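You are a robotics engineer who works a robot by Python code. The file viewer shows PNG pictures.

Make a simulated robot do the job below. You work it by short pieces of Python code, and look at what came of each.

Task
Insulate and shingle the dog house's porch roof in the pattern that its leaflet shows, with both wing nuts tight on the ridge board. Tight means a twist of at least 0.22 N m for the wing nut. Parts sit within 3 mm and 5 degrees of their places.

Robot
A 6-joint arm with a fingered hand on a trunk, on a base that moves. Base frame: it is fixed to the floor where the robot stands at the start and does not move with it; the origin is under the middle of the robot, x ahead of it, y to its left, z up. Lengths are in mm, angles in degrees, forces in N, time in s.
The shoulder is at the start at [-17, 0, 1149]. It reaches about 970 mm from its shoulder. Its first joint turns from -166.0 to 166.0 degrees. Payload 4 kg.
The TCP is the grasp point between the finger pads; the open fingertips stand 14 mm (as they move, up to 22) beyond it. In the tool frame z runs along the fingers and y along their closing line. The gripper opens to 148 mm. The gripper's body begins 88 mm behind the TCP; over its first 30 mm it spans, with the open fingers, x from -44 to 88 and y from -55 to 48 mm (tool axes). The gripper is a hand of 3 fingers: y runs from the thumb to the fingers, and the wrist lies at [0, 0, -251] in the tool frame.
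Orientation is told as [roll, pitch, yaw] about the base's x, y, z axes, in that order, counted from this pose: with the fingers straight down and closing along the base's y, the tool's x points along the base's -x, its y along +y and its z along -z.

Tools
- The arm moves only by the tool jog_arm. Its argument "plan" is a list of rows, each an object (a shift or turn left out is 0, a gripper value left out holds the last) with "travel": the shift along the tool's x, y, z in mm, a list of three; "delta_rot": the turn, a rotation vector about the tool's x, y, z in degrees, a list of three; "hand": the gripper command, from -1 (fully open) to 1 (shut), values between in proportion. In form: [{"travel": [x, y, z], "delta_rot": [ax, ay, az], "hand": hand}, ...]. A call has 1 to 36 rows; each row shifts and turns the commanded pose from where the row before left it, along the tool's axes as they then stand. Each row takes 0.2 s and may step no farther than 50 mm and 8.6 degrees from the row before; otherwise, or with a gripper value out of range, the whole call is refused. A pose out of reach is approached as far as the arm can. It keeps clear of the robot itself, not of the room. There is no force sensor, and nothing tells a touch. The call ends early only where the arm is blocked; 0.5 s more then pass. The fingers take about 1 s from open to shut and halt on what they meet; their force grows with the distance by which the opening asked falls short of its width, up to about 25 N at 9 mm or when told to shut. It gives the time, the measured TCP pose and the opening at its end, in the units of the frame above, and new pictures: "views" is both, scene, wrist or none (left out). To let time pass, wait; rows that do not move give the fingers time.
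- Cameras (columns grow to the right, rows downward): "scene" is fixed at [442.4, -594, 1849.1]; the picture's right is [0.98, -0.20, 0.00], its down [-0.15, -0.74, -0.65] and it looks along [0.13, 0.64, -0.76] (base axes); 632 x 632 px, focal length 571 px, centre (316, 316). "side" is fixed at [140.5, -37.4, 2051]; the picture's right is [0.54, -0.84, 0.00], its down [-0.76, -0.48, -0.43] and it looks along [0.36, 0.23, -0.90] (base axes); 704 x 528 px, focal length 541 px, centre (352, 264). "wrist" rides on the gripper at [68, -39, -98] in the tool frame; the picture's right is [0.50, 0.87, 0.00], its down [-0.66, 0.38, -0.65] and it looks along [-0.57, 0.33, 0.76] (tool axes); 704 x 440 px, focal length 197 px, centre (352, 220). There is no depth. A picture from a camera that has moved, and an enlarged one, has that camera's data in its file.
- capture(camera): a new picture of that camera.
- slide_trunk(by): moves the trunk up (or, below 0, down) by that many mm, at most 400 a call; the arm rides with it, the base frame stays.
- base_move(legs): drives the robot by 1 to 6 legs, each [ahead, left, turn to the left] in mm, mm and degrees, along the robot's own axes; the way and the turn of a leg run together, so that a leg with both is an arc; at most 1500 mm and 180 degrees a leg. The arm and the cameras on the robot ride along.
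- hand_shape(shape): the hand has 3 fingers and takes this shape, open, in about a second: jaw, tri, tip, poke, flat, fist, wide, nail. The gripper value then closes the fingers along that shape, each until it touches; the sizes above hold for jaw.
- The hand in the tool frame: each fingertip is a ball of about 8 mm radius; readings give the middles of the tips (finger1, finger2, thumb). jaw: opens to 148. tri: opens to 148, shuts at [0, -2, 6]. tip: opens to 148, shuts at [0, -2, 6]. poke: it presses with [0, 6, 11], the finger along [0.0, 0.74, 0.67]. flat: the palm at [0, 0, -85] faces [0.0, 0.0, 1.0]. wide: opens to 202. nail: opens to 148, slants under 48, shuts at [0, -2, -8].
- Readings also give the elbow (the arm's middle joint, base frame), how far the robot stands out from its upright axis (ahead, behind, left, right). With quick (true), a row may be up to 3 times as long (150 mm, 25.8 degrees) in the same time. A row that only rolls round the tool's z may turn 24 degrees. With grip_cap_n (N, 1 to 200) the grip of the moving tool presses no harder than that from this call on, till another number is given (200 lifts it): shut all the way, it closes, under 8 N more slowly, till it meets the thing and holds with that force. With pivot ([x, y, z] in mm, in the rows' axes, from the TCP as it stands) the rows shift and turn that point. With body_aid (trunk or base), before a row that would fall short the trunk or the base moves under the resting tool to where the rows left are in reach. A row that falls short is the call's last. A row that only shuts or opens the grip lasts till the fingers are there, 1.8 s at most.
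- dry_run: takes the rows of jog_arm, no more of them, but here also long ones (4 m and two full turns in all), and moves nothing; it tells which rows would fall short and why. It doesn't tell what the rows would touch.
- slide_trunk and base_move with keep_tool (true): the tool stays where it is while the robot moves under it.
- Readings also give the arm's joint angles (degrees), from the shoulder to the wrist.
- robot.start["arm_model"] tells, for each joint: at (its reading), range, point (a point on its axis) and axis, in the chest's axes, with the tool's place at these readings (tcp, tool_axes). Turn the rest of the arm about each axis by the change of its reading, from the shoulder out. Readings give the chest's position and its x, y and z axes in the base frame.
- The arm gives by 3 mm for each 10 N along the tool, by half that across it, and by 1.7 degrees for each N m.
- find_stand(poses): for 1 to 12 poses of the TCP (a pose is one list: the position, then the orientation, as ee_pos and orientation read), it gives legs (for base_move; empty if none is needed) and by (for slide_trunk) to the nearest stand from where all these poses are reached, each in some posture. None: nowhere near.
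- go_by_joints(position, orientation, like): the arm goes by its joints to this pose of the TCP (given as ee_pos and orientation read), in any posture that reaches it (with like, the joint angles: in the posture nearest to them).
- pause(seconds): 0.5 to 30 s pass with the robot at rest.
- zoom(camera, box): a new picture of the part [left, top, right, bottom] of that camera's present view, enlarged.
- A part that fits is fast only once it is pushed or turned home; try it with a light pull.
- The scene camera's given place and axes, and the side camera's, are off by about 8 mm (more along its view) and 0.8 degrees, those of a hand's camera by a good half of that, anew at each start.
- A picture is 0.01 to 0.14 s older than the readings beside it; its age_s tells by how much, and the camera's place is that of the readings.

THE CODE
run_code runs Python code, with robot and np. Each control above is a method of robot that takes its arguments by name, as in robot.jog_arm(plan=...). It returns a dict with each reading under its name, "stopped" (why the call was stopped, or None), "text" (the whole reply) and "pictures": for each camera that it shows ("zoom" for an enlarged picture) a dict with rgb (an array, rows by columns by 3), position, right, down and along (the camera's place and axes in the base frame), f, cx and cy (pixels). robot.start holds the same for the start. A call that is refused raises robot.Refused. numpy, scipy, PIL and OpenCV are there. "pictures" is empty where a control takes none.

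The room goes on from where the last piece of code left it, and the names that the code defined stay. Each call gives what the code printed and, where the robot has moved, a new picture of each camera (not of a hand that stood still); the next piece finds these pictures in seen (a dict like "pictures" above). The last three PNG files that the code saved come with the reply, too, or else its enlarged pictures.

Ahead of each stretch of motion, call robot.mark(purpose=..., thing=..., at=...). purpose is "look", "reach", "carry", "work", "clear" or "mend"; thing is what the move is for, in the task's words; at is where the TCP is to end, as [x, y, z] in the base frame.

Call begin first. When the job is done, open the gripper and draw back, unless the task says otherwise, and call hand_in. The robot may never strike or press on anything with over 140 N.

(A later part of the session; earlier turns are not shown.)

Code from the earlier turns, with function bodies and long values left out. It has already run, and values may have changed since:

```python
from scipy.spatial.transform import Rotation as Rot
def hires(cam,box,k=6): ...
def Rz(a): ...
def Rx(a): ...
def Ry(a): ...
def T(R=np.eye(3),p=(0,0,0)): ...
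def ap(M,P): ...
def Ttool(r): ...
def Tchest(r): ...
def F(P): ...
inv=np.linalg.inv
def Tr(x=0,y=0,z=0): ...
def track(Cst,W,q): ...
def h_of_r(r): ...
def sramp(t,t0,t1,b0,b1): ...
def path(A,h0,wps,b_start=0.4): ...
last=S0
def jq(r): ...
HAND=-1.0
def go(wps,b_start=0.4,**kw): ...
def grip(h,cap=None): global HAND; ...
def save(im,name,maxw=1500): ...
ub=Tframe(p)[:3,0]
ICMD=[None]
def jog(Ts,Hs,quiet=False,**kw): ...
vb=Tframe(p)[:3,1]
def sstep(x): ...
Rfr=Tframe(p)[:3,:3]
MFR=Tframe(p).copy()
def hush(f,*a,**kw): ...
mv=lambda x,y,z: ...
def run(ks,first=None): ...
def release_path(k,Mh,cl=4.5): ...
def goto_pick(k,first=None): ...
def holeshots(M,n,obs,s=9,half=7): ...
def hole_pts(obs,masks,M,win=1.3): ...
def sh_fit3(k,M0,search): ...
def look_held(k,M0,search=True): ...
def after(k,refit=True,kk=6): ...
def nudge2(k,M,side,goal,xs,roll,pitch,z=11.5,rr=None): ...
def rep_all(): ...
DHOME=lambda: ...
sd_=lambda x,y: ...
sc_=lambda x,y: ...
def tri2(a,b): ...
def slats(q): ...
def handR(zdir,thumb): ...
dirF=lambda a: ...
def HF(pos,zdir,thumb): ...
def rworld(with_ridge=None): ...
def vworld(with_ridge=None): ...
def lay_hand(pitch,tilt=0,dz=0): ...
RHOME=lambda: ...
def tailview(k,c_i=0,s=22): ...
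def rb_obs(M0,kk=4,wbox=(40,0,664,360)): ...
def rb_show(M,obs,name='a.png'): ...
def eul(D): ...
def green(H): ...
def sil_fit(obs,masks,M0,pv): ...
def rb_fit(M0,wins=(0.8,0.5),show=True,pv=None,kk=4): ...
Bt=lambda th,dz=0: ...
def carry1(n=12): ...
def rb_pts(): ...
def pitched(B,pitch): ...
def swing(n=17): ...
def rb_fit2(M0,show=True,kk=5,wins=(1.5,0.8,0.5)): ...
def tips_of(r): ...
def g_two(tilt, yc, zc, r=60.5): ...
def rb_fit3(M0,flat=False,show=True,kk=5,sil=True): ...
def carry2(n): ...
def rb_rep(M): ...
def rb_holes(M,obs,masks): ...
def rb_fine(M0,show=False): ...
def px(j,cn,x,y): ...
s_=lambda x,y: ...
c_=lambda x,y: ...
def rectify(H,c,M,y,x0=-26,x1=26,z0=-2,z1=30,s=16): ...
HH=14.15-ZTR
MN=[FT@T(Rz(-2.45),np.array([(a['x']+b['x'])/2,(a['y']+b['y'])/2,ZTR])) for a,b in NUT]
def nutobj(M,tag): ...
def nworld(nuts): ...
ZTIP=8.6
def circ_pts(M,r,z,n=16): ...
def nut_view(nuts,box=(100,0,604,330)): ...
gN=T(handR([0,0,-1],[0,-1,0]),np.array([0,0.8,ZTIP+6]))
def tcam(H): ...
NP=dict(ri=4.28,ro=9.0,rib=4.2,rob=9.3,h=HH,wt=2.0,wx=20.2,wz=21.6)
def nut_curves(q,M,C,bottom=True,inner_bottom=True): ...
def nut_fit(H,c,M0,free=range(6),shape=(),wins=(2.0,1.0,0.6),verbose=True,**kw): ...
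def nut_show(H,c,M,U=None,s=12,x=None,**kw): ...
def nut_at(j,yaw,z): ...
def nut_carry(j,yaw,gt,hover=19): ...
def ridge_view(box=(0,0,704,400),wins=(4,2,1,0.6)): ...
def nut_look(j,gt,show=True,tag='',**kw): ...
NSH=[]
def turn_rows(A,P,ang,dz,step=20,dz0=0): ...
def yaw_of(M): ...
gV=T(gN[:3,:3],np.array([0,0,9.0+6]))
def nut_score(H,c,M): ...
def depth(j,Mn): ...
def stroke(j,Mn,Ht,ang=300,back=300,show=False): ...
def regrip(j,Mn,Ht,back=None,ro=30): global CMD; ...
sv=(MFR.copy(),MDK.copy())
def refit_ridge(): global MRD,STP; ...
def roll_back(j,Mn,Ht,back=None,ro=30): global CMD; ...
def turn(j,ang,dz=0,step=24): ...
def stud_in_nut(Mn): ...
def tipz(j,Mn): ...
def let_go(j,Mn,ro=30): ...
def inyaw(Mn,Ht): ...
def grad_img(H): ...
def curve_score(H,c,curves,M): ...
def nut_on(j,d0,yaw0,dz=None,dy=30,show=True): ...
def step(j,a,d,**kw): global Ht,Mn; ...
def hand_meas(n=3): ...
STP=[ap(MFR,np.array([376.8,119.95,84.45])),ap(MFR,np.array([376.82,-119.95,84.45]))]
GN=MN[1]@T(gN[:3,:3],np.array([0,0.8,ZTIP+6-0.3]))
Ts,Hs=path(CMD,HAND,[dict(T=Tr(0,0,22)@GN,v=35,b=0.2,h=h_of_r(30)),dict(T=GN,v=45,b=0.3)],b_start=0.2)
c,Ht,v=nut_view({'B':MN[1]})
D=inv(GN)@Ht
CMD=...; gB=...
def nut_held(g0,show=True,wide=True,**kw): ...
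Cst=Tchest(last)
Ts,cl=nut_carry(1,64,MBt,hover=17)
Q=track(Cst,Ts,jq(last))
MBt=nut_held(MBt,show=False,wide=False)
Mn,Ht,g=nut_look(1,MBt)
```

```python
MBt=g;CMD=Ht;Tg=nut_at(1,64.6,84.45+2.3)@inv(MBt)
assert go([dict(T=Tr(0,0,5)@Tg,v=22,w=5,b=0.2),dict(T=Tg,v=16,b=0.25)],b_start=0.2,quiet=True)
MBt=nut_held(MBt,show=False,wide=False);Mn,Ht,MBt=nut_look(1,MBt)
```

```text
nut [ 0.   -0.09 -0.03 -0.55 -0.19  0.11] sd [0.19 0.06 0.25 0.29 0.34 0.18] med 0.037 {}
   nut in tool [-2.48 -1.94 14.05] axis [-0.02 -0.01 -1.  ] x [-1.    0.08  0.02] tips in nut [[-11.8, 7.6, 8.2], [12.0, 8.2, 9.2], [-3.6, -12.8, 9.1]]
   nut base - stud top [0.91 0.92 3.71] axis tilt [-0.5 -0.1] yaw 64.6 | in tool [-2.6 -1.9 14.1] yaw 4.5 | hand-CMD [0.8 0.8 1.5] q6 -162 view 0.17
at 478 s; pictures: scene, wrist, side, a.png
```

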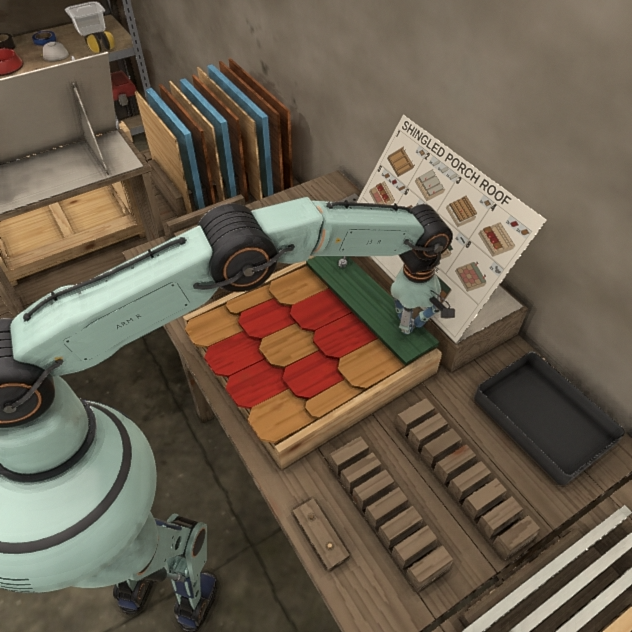

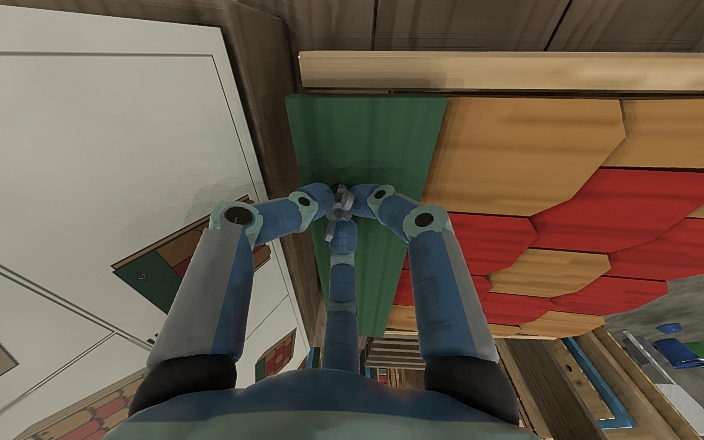

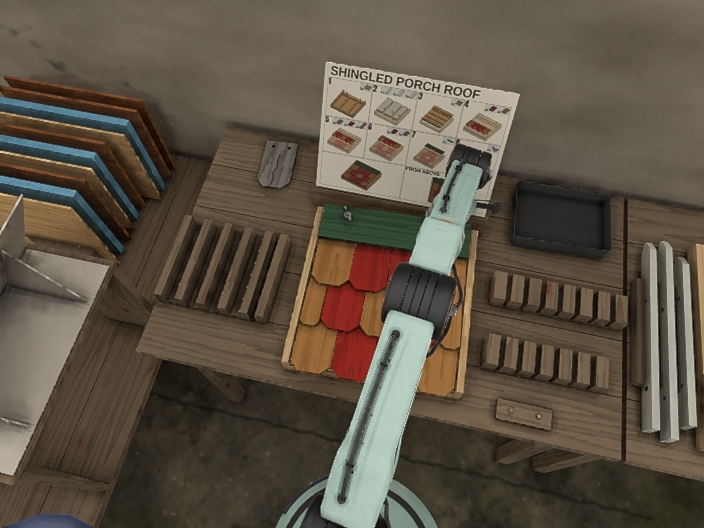

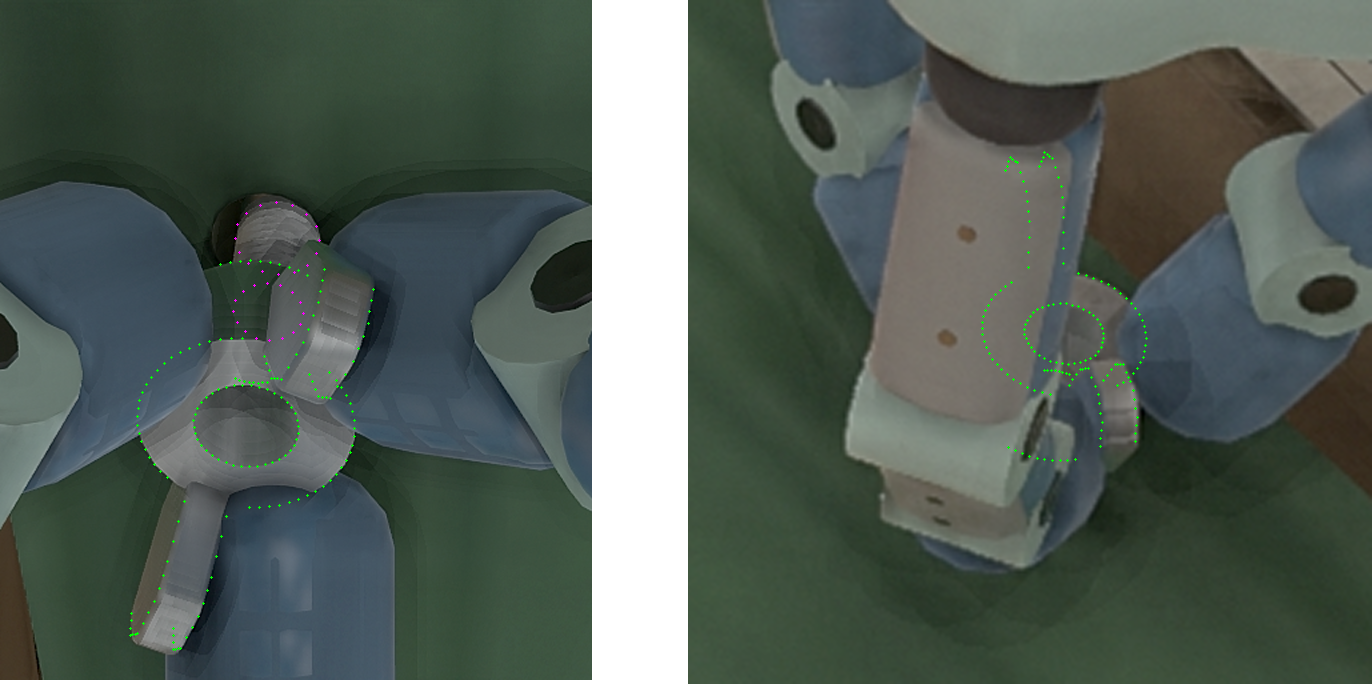

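```python
import inspect
Dm=Tr(*(-0.9*ub-0.9*vb))
print(ub,vb)
Bq=Tr(0,0,-7.3)@Dm@CMD
robot.mark(purpose='carry',thing='wing nut',at=[round(float(x)) for x in Bq[:3,3]])
ok=go([dict(T=Tr(0,0,-2.5)@Dm@CMD,v=10,b=0.2),dict(T=Bq,v=12,b=0.25)],b_start=0.2)
print(ok,last['width'],last['fingertips'])
Mn,Ht,g=nut_look(1,MBt,inner_bottom=False)
```

```text
[0.92 0.38 0.  ] [-0.38  0.92  0.  ]
t 478.9 stopped None | pos [792.2, 108.9, 924.5] [-1.4, -1.2, 82.4] F [ 375.77 -121.82   96.11] | w 17.3 tips [[9.7, 4.6, 5.5], [-13.9, 7.1, 4.9], [-0.1, -15.1, 5.1]] | q [  51.8   66.5   42.8    4.1   66.6 -161.9]
   err(tool) [-2.29 -3.18  0.37] [0.02 0.01 0.19]
   chain err (base) [ 1.42 -2.83 -0.07] [ 0.21  0.04 -0.11]
True 17.3 [[9.7, 4.6, 5.5], [-13.9, 7.1, 4.9], [-0.1, -15.1, 5.1]]
   nut base - stud top [-0.26 -0.96 -3.2 ] axis tilt [-0.3  0.5] yaw 64.8 | in tool [-2.1 -2.  13.6] yaw 4.7 | hand-CMD [0.7 0.3 1.4] q6 -162 view 0.15
at 479 s; pictures: scene, wrist, side, a.png
```

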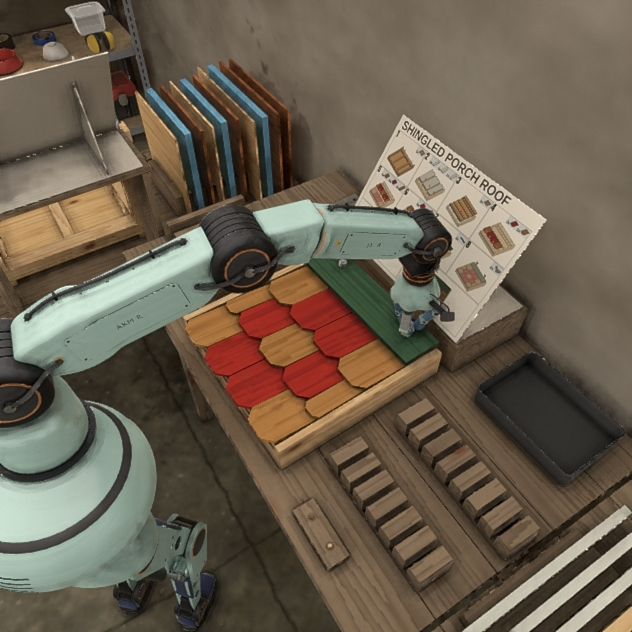

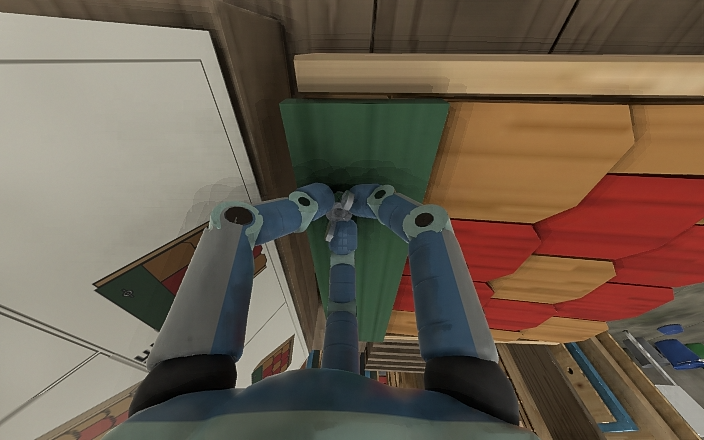

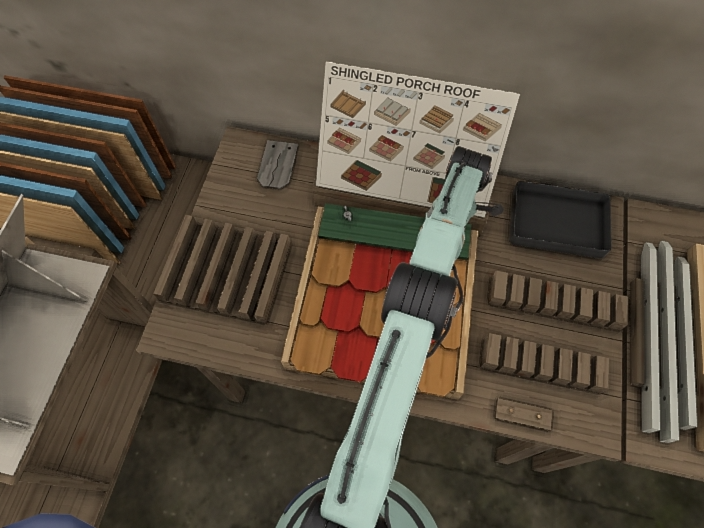

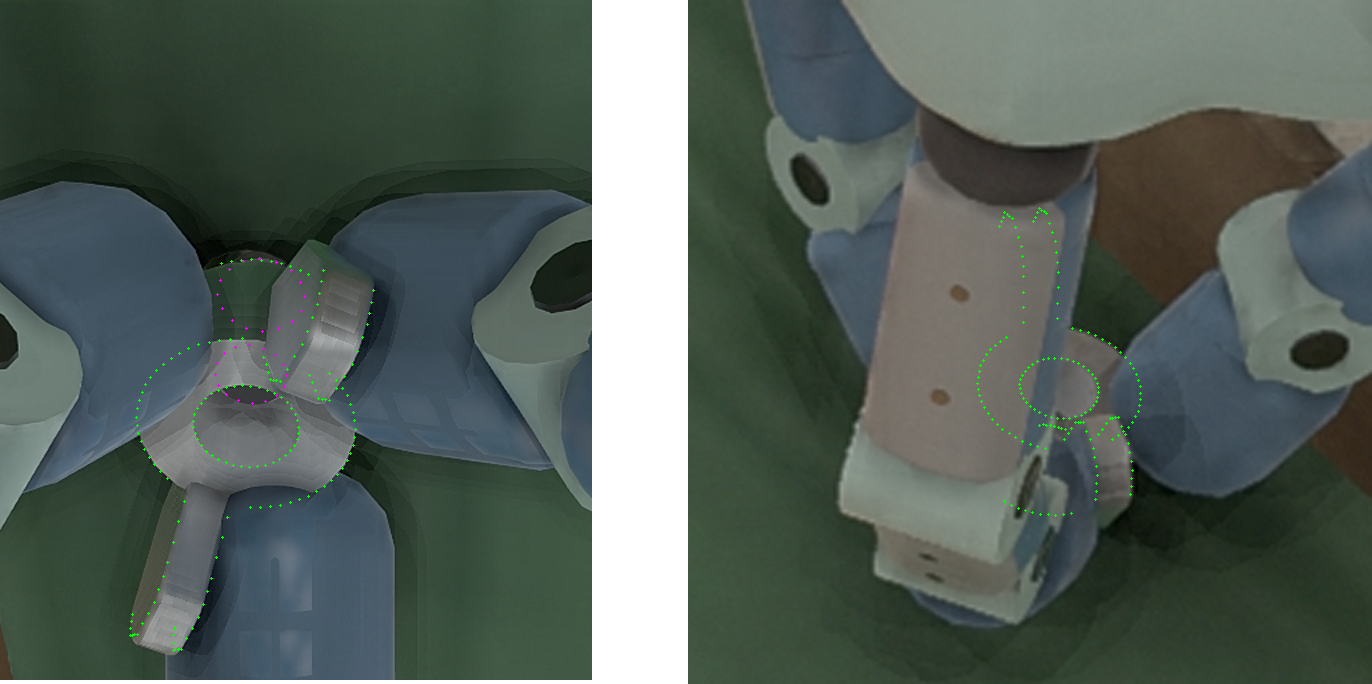

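```python
Pv=ap(CMD,(MBt[:3,3]+g[:3,3])/2);Ts=turn_rows(CMD,Pv,320,1.1,dz0=1.6)
Q=track(Tchest(last),Ts,jq(last));print(Q[-1].round(1))
robot.mark(purpose='work',thing='wing nut',at=[round(float(x)) for x in Ts[-1][:3,3]])
ok=jog(Ts,[1]*len(Ts),quick=True)
print(ok)
Mn,Ht,g2=nut_look(1,g,inner_bottom=False)
```

```text
[ 52.3  67.8  41.3   5.1  67.7 157.1]
t 482.8 stopped None | pos [792.8, 108.1, 922.1] [-1.4, -1.2, 122.6] F [ 376.02 -122.79   93.71] | w 17.4 tips [[9.7, 4.6, 5.5], [-13.9, 7.1, 4.9], [0.0, -16.2, 5.3]] | q [ 52.2  68.2  39.7   5.1  68.9 157.2]
   err(tool) [-0.84 -2.82  0.03] [ 0.02  0.01 -0.01]
   chain err (base) [-0.11 -2.45  0.22] [0.22 0.04 0.09]
True
   nut base - stud top [-0.25  0.23 -6.1 ] axis tilt [-0.2  0.2] yaw 105.2 | in tool [-2.7 -2.3 13.8] yaw 4.9 | hand-CMD [0.3 0.8 1.4] q6 157 view 0.10
at 483 s; pictures: scene, wrist, side, a.png
```

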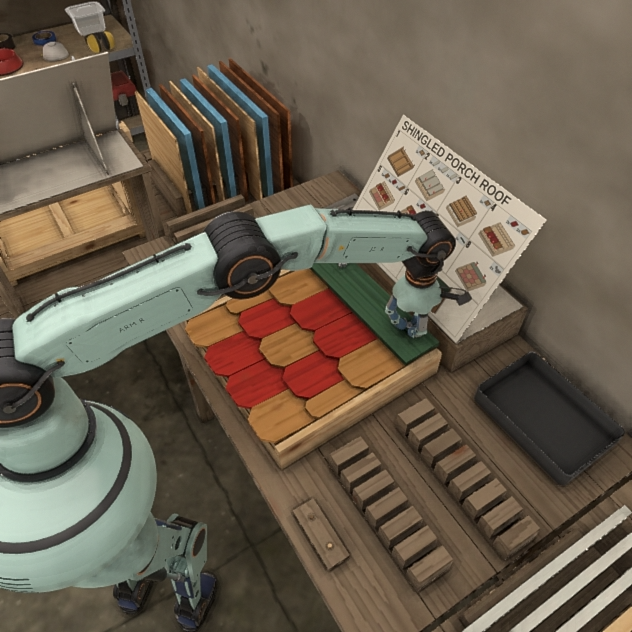

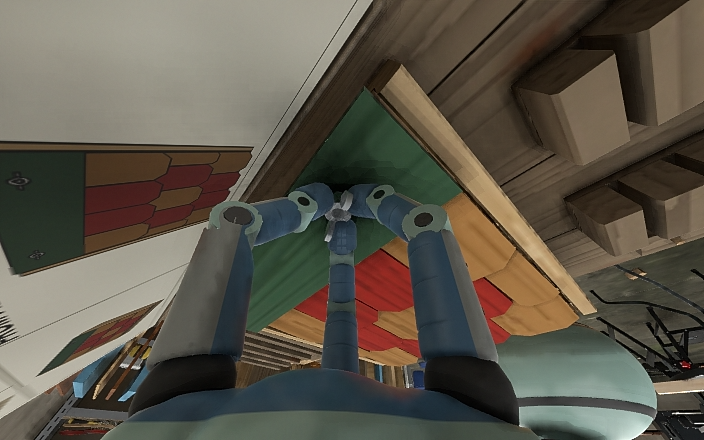

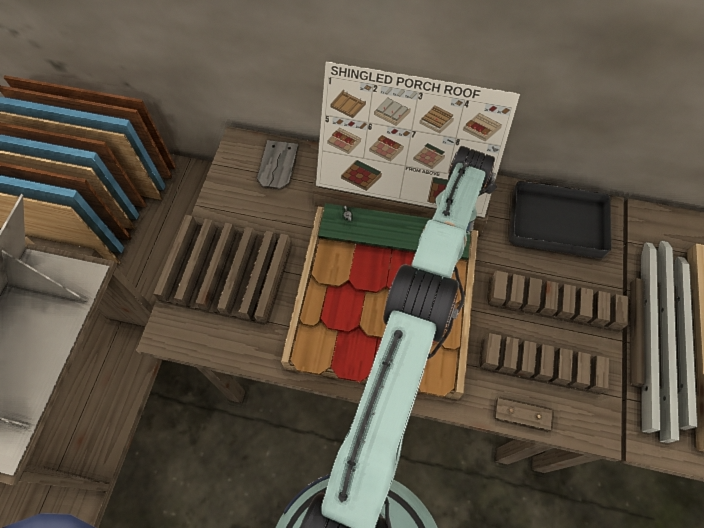

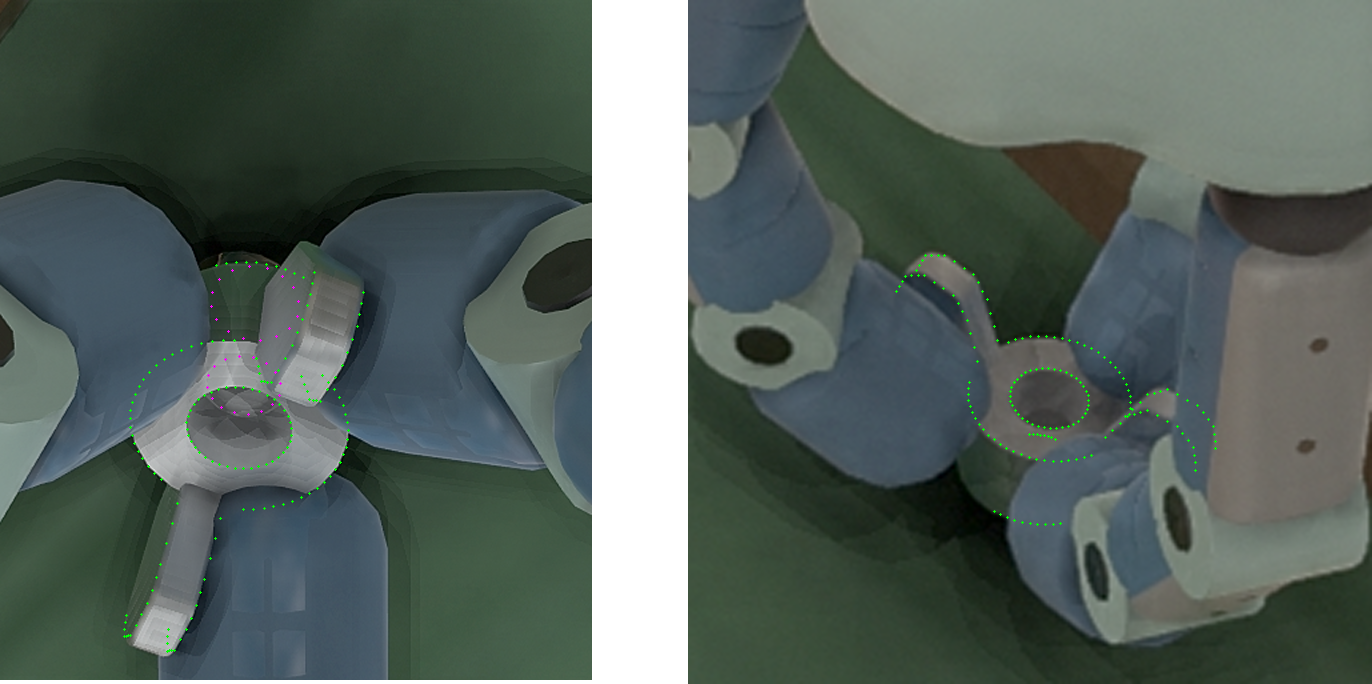

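```python
j=1
robot.mark(purpose='work',thing='wing nut',at=[round(float(x)) for x in CMD[:3,3]])
hush(grip,h_of_r(30))
Mn,Ht=nut_on(j,depth(j,Mn),yaw_of(Mn),dy=12,show=True)
```

```text
nut off [ 0.42 -0.85] stud in 6.89 yaw 105.6 | in tool [-1.6 -2.8 13.6] yaw 5.3 | hand-CMD [0.3 0.8 1.2] hand yaw - CMD 0.12, - read 0.21 q6 157.2 sc 2.1
     tips r [30.5 30.2 29.8] lag [1. 0. 0.] z [6.1 5.7 6.2]
at 484 s; pictures: scene, wrist, side, a.png
```

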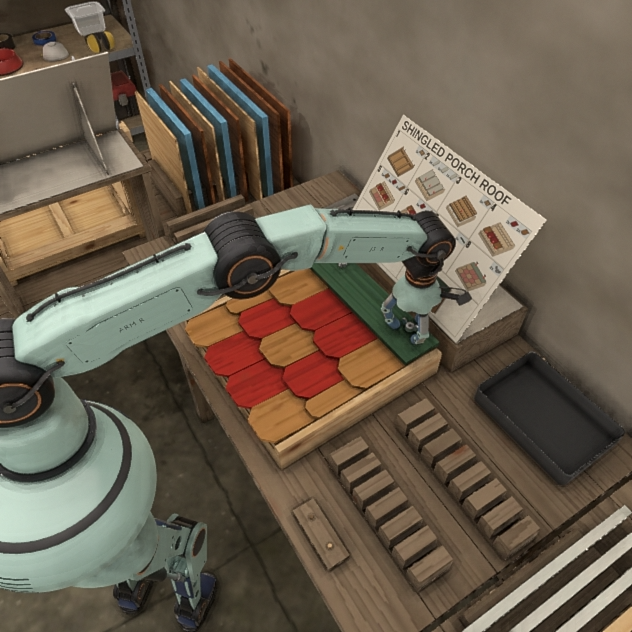

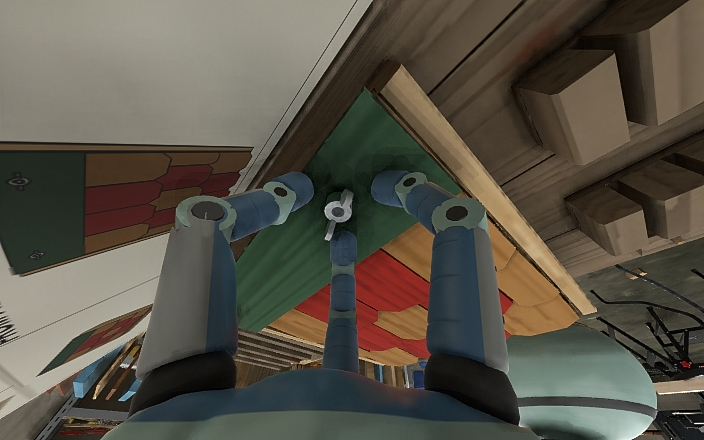

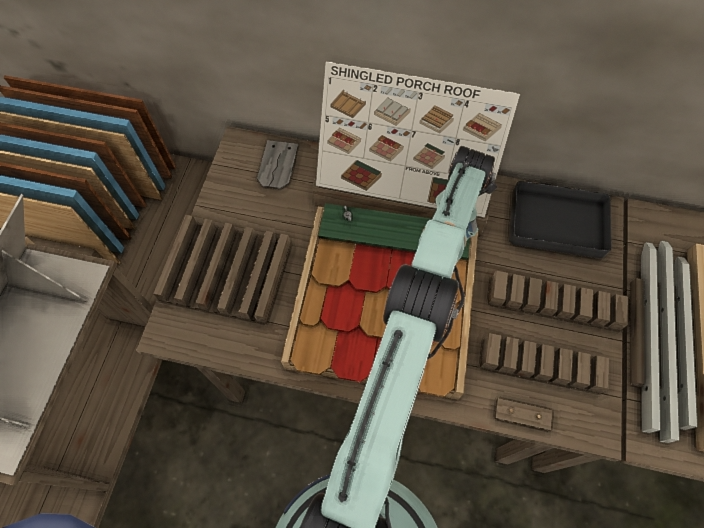

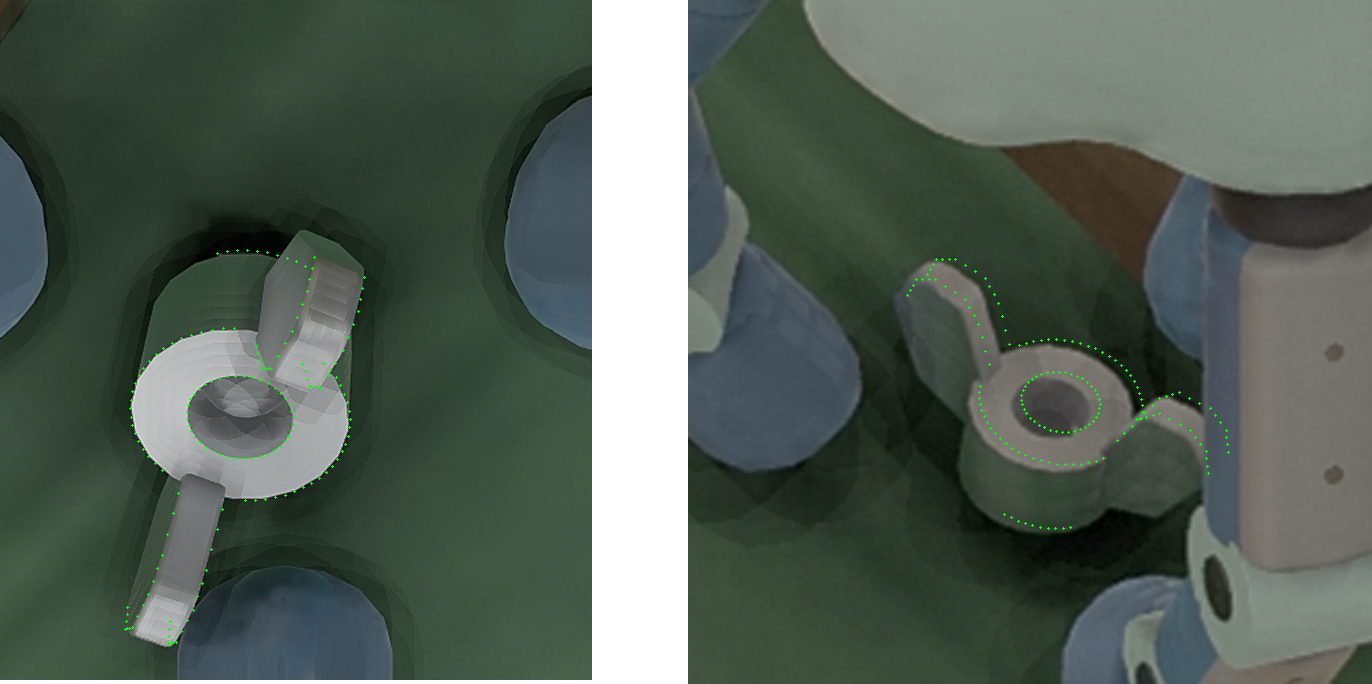

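```python
Mn,Ht=nut_on(j,-6.9,yaw_of(Mn),dy=6,show=False)
yh=yaw_of(Ht@inv(gV));mx=jq(last)[5]+166;tot=mx-((yh+mx-yaw_of(Mn))%60);print(yh,mx,tot,tipz(j,Mn),F(Mn[:3,3]))
Mn,Ht=roll_back(j,Mn,Ht,back=None)
Mn,Ht=nut_on(j,-6.9,yaw_of(Mn),dy=6,show=True)
```

```text
nut off [ 0.09 -0.3 ] stud in 7.66 yaw 105.5 | in tool [-2.1 -2.6 14.4] yaw 5.2 | hand-CMD [0.3 0.8 1.2] hand yaw - CMD 0.12, - read 0.21 q6 157.2 sc 2.1
     tips r [30.5 30.2 29.8] lag [1. 0. 0.] z [6.1 5.7 6.2]
100.28270755757141 323.2 305.20372416062344 85.14999999999995 [ 376.1  -120.06   77.55]
  nut off [-0.3  -0.14] stud in 7.62 yaw 105.8 | in tool [ 1.   0.7 14. ] yaw 60.4 | hand-CMD [0.9 0.2 0.4] hand yaw - CMD -0.06, - read 0.06 q6 -146.1 sc 2.0
     tips r [30.5 30.2 29.8] lag [1. 0. 0.] z [6.1 5.7 6.2]
  nut off [-0.31 -0.13] stud in 7.62 yaw 105.8 | in tool [ 0.1  0.8 14.1] yaw 60.5 | hand-CMD [ 0.3 -0.6  0.5] hand yaw - CMD -0.25, - read 0.06 q6 -146.0 sc 1.9
     tips r [30.5 30.2 29.8] lag [1. 0. 0.] z [6.1 5.7 6.2]
     hand - aim [ 0.6 -0.4  0.5]
  nut off [-0.32 -0.13] stud in 7.62 yaw 105.8 | in tool [ 0.1  0.8 14.1] yaw 60.6 | hand-CMD [-0.3 -0.1 -0. ] hand yaw - CMD -0.00, - read 0.06 q6 -146.0 sc 1.8
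     tips r [30.5 30.2 29.8] lag [1. 0. 0.] z [6.1 5.7 6.2]
at 488 s; pictures: scene, wrist, side, a.png
```

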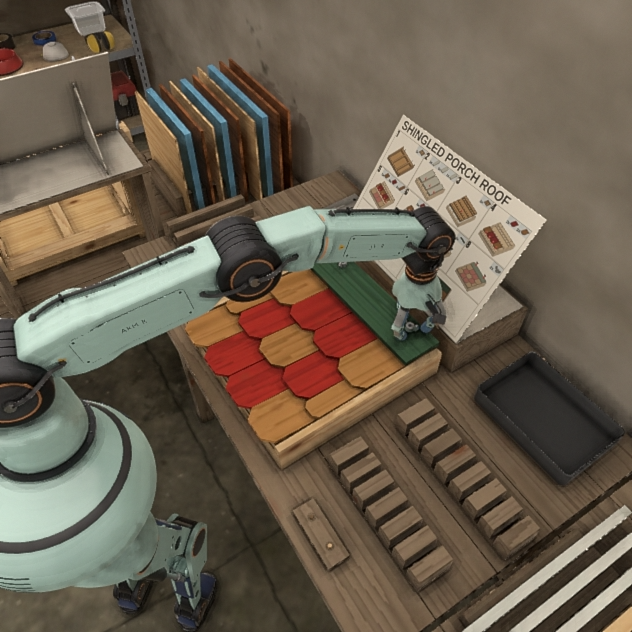

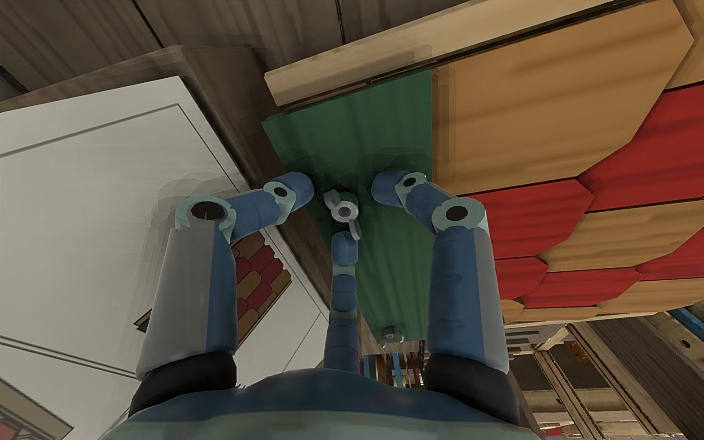

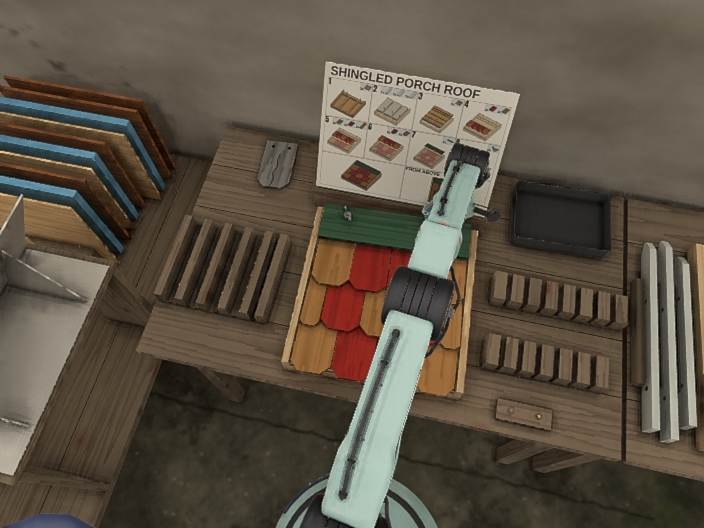

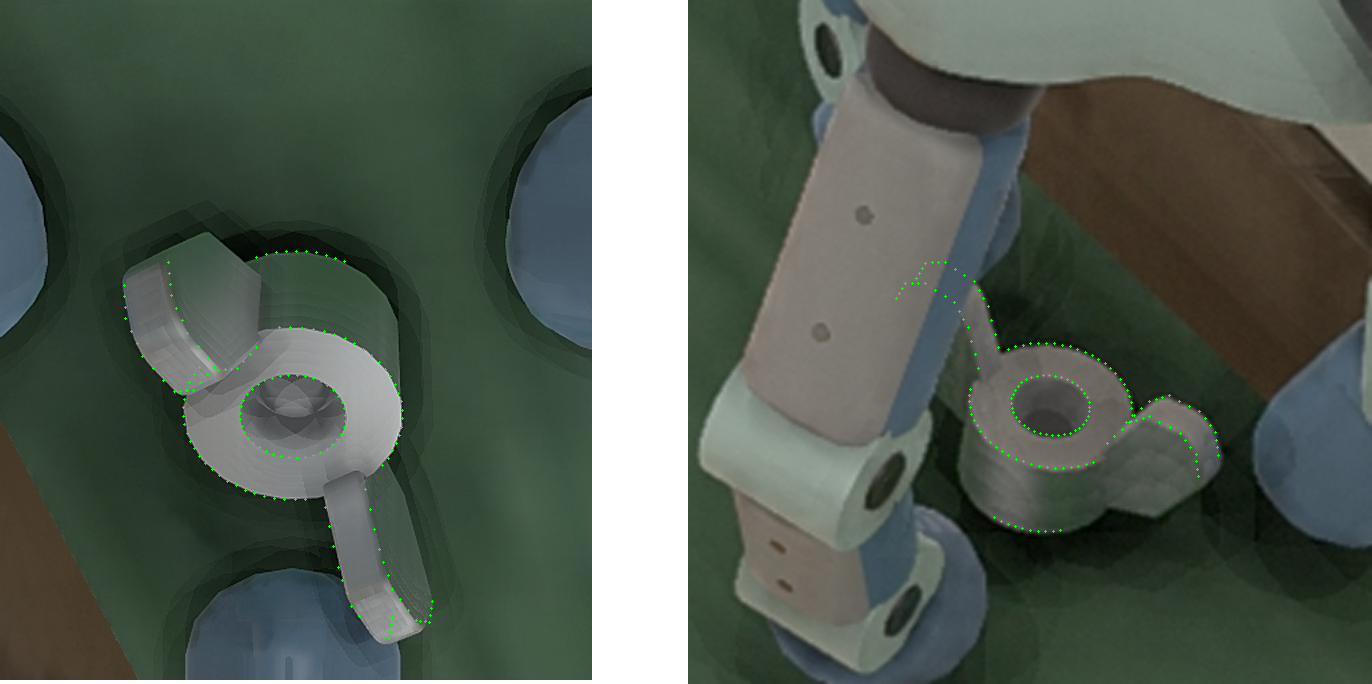

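```python
for d in (-6.1,-6.9,-7.6,-8.3,-9):
    print(d,end=' ');_=nut_on(j,d,yaw_of(Mn),dy=4,show=False)
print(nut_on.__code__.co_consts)
```

```text
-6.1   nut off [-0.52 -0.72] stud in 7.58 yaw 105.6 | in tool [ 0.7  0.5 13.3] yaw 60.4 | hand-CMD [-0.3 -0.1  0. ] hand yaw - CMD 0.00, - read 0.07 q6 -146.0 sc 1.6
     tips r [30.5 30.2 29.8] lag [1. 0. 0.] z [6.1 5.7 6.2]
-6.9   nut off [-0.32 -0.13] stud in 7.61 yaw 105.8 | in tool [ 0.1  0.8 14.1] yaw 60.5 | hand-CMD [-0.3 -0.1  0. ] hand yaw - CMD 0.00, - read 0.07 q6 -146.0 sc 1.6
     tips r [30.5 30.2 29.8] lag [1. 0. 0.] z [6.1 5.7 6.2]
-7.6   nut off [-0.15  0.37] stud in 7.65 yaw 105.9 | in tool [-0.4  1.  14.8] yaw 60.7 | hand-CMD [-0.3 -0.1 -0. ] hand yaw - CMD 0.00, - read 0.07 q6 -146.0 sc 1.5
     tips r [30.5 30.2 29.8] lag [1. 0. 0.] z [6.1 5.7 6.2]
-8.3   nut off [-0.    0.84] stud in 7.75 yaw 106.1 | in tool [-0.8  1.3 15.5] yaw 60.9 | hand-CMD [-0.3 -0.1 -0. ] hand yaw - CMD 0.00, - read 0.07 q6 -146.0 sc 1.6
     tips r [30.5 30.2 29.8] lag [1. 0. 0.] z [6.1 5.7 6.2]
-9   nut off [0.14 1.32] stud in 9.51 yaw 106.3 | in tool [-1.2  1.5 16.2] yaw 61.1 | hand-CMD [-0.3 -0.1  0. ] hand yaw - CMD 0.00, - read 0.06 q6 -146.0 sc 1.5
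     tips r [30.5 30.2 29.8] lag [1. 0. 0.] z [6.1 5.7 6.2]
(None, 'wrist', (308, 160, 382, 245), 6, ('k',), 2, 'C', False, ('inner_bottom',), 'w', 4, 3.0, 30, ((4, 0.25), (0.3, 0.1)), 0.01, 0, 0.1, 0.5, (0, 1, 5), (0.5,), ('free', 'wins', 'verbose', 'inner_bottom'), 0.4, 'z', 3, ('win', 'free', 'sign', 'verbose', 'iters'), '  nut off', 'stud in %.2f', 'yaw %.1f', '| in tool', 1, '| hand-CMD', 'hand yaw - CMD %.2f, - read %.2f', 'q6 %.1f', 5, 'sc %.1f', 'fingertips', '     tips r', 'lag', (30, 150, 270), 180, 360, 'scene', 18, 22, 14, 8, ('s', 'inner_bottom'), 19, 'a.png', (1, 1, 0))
at 488 s; pictures: a.png
```

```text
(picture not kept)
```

```python
Mn,Ht=nut_on(j,-7.4,yaw_of(Mn),dy=4,show=False);CMD=Ht
hush(grip,1,12);print(last['width'],last['fingertips'])
y0=yaw_of(Mn);turn(j,312,dz=1.7)
Mn,Ht=nut_on(j,-8.5,y0-312,dy=20,show=True)
print(last['width'],last['fingertips'])
```

```text
nut off [-0.2   0.23] stud in 7.65 yaw 105.9 | in tool [-0.2  1.  14.6] yaw 60.6 | hand-CMD [-0.3 -0.1  0. ] hand yaw - CMD 0.00, - read 0.07 q6 -146.0 sc 1.5
     tips r [30.5 30.2 29.8] lag [1. 0. 0.] z [6.1 5.7 6.2]
10.7 [[15.7, 9.2, 6.0], [-14.6, 8.5, 6.5], [-0.1, -13.1, 6.9]]
  nut off [-0.2   0.23] stud in 8.84 yaw 151.4 | in tool [-0.1  1.9 14.1] yaw 58.1 | hand-CMD [0.7 0.3 0.2] hand yaw - CMD -0.01, - read 0.16 q6 165.8 sc 2.0
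     tips r [14.6 14.9 11.6] lag [ 0. -1.  1.] z [5.4 4.6 6.6]
11.8 [[12.7, 7.2, 5.4], [-13.1, 7.2, 4.6], [-0.3, -11.6, 6.6]]
at 493 s; pictures: scene, wrist, side, a.png
```

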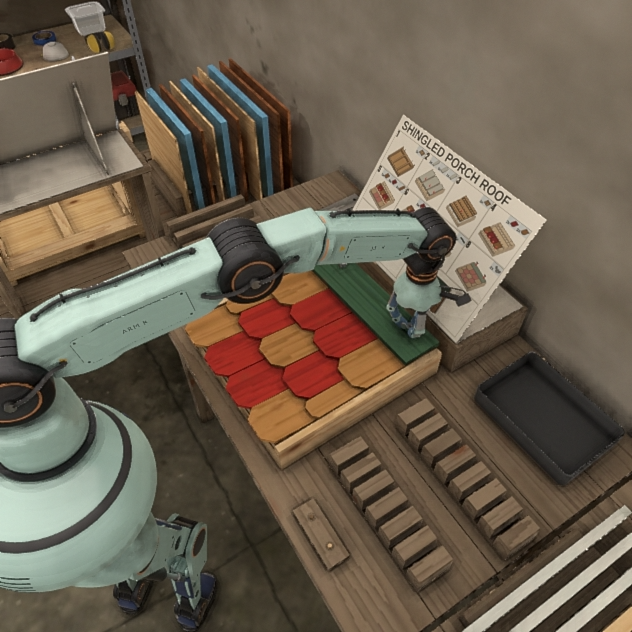

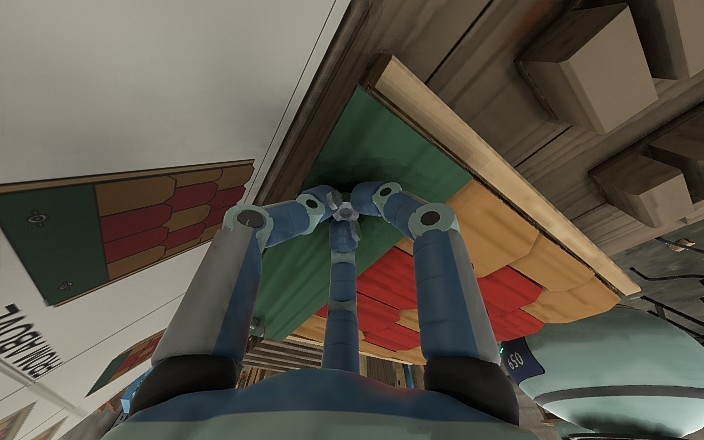

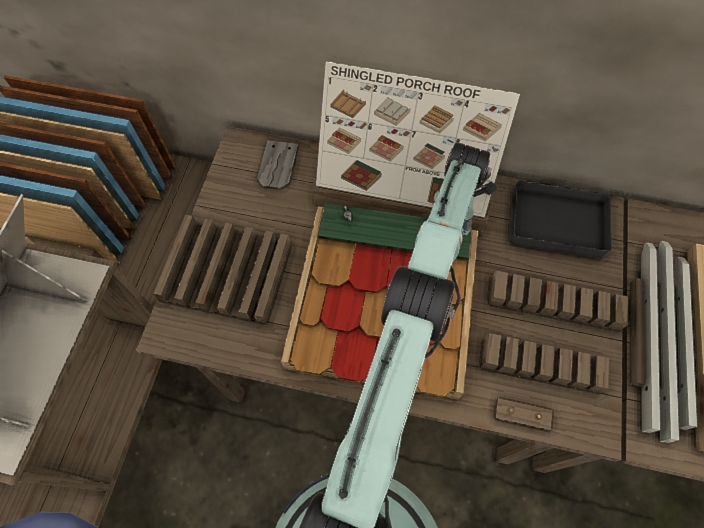

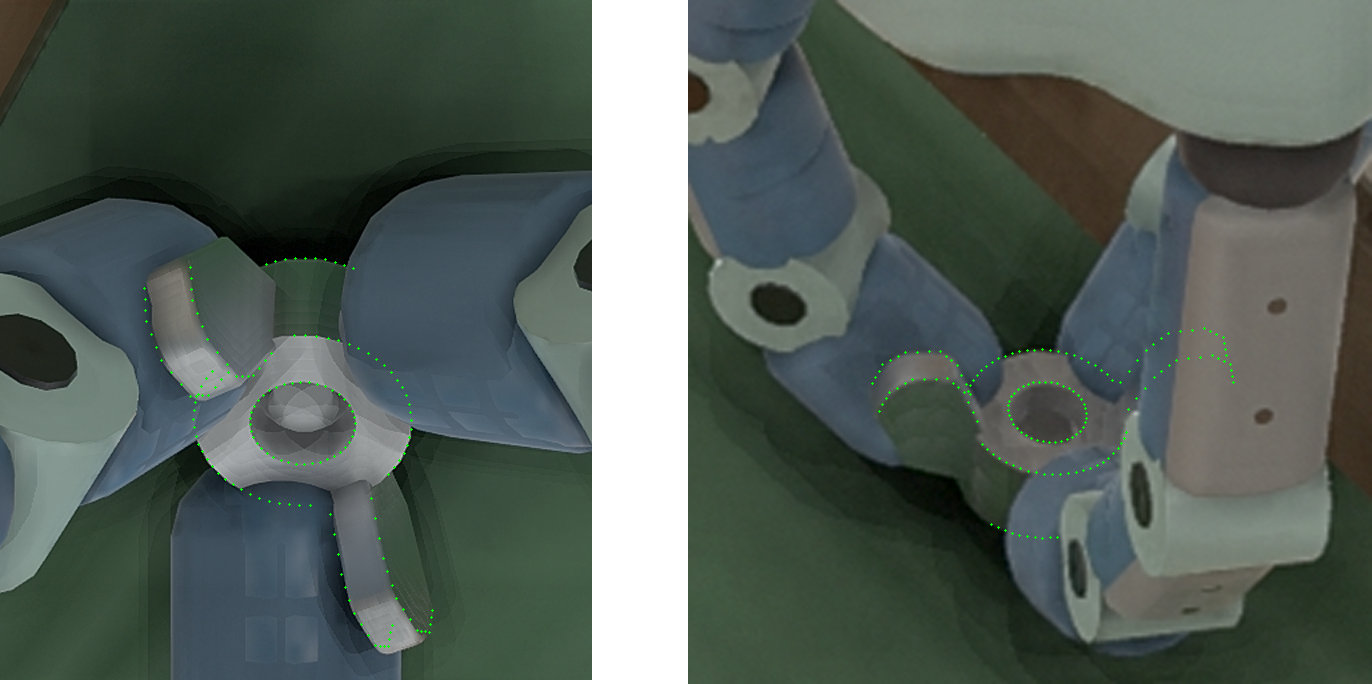

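```python
def roll_back(j,Mn,Ht,back=None,ro=30,tol=1.2,bias=(0.6,-0.1,0.3)):
    global CMD
    CMD=Ht;yh=yaw_of(CMD@inv(gV));mx=min(jq(last)[5]+166,back+30 if back else 999)
    tot=mx-((yh+mx-yaw_of(Mn))%60);B0=nut_at(j,yh+tot,tipz(j,Mn)-9.0)@gV;n=int(np.ceil(tot/23.5))+1
    B=Tr(*(-(Rfr@np.array(bias))))@B0
    A=CMD;rv=Rot.from_matrix((B[:3,:3])@(Rz(tot)@A[:3,:3]).T).as_rotvec();Ts=[]
    for i in range(1,n+1):
        s=float(sramp(i/n,0.6/n,1-0.6/n,1.2/n,1.2/n));e=sstep(min(1,i/3));zb=1.5*min(1,i/1.0,(n-i)/3.0)
        Ts.append(T(Rot.from_rotvec(rv*e).as_matrix()@Rz(tot*s)@A[:3,:3],A[:3,3]+(B[:3,3]-A[:3,3])*e+[0,0,zb]))
    Q=track(Tchest(last),Ts,jq(last));assert Q is not None and np.abs(Q[:,5]).max()<170,Q[-1]
    robot.mark(purpose='work',thing='wing nut',at=[round(float(x)) for x in B[:3,3]])
    assert jog(Ts,[max(HAND,h_of_r(ro+3))]*2+[h_of_r(ro)]*(n-2),quiet=True,quick=True)
    Mn,Ht=nut_on(j,depth(j,Mn),yaw_of(Mn),dz=0.6,dy=6,show=False);e=B0[:3,3]-Ht[:3,3]
    if np.abs(e).max()>tol:
        CMD=Ht;assert jog([B0,B0],[HAND]*2,quiet=True);Mn,Ht=nut_on(j,depth(j,Mn),yaw_of(Mn),dz=0.6,dy=6,show=False)
    CMD=Ht;print('     hand - aim',(F(Ht[:3,3])-F(B0[:3,3])).round(1),'rolled %.0f'%tot);return Mn,Ht
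def stroke(j,d,ang=None,show=False):
    global Mn,Ht
    Mn,Ht=let_go(j,Mn)
    Mn,Ht=roll_back(j,Mn,Ht)
    hush(grip,1,12);print('   grip',last['width'],last['fingertips'])
    a=min(ang or 999,167-jq(last)[5]);y0=yaw_of(Mn);dz=1.25*a/360
    turn(j,a,dz=dz+0.2)
    Mn,Ht=nut_on(j,d-dz,y0-a,dy=20,show=show);print('   turned %.0f, depth now %.2f'%(a,d-dz));return d-dz
dN=stroke(j,-8.5,show=True)
```

```text
nut off [-0.17  0.22] stud in 8.78 yaw 151.3 | in tool [-0.3  0.2 14.1] yaw 57.9 | hand-CMD [-0.9  0.1  0.1] hand yaw - CMD 0.21, - read 0.17 q6 165.5 sc 2.1
     tips r [30.6 30.2 30.3] lag [ 1. -2. -0.] z [5.6 4.7 6.6]
  nut off [-0.01  0.17] stud in 8.99 yaw 151.1 | in tool [ 0.2 -0.3 14.4] yaw 119.5 | hand-CMD [0.6 0.4 1.1] hand yaw - CMD 0.36, - read 0.19 q6 -132.4 sc 1.4
     tips r [30.6 30.2 30.3] lag [ 1. -2. -0.] z [5.6 4.7 6.6]
     hand - aim [0.  0.4 0.8] rolled 298
   grip 11.3 [[16.1, 8.8, 4.2], [-13.8, 8.5, 7.1], [-0.3, -15.1, 8.1]]
  nut off [0.17 0.88] stud in 9.65 yaw -144.2 | in tool [ 0.8  0.3 11.8] yaw 123.3 | hand-CMD [ 0.8  1.5 -2.4] hand yaw - CMD -0.08, - read 0.31 q6 167.0 sc 1.6
     tips r [15.5 14.7 11.8] lag [ 6. -6.  2.] z [3.9 5.  5.8]
   turned 299, depth now -9.54
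at 502 s; pictures: scene, wrist, side, a.png
```

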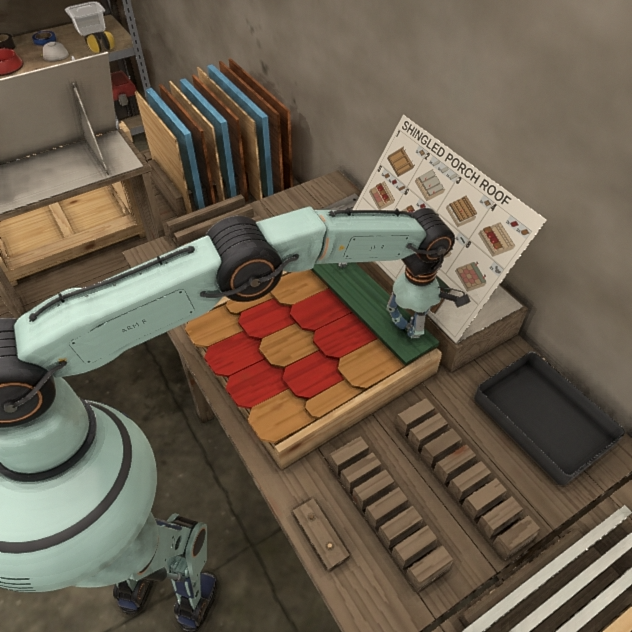

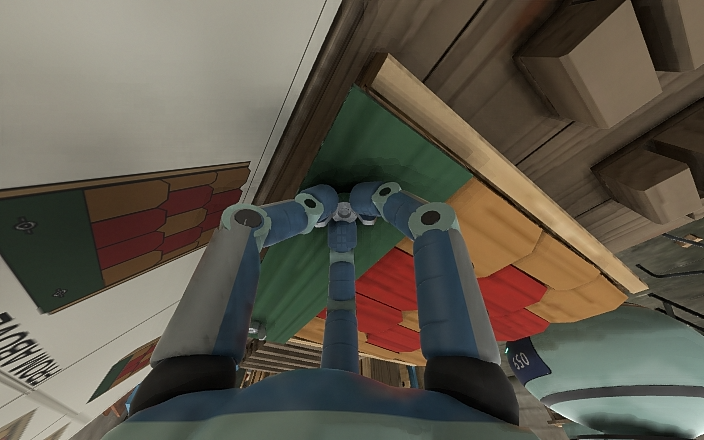

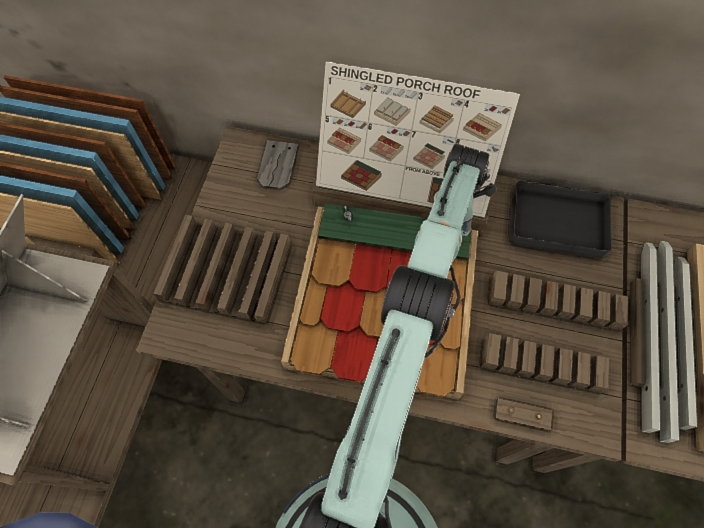

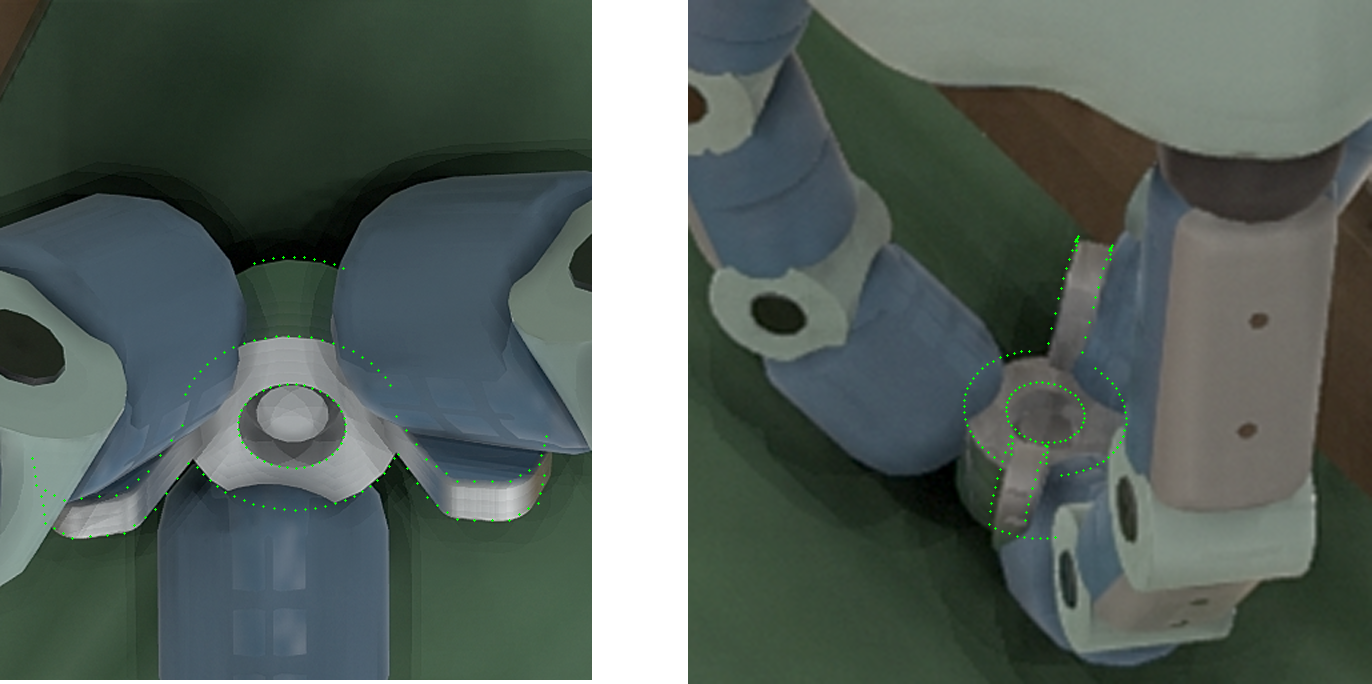

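```python
M=Ttool(last);print('read',F(M[:3,3]).round(1),'chain',F(ICMD[0][:3,3]).round(1),'CMD',F(CMD[:3,3]).round(1))
for i in range(3):
    c,H_,v,H=ridge_view();print(F(H_[:3,3]).round(1),v['med'],np.degrees(Rot.from_matrix(H_[:3,:3]@CMD[:3,:3].T).as_rotvec()).round(2))
_=nut_on(j,-9.54,yaw_of(Mn),dy=4,show=False)
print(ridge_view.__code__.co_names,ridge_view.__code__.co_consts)
```

```text
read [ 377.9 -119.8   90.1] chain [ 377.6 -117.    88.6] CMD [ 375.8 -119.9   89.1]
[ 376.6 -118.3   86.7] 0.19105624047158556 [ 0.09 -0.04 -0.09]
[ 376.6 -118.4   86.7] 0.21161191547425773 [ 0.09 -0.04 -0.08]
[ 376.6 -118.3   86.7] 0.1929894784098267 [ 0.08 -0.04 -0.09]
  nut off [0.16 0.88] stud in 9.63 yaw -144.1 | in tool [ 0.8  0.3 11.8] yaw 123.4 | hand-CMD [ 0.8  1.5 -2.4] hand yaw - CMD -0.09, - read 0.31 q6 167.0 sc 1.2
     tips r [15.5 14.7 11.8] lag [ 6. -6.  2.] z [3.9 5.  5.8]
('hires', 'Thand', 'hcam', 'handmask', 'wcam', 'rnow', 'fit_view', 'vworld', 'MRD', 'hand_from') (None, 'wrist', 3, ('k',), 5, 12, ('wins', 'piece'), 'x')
at 502 s; pictures: a.png
```

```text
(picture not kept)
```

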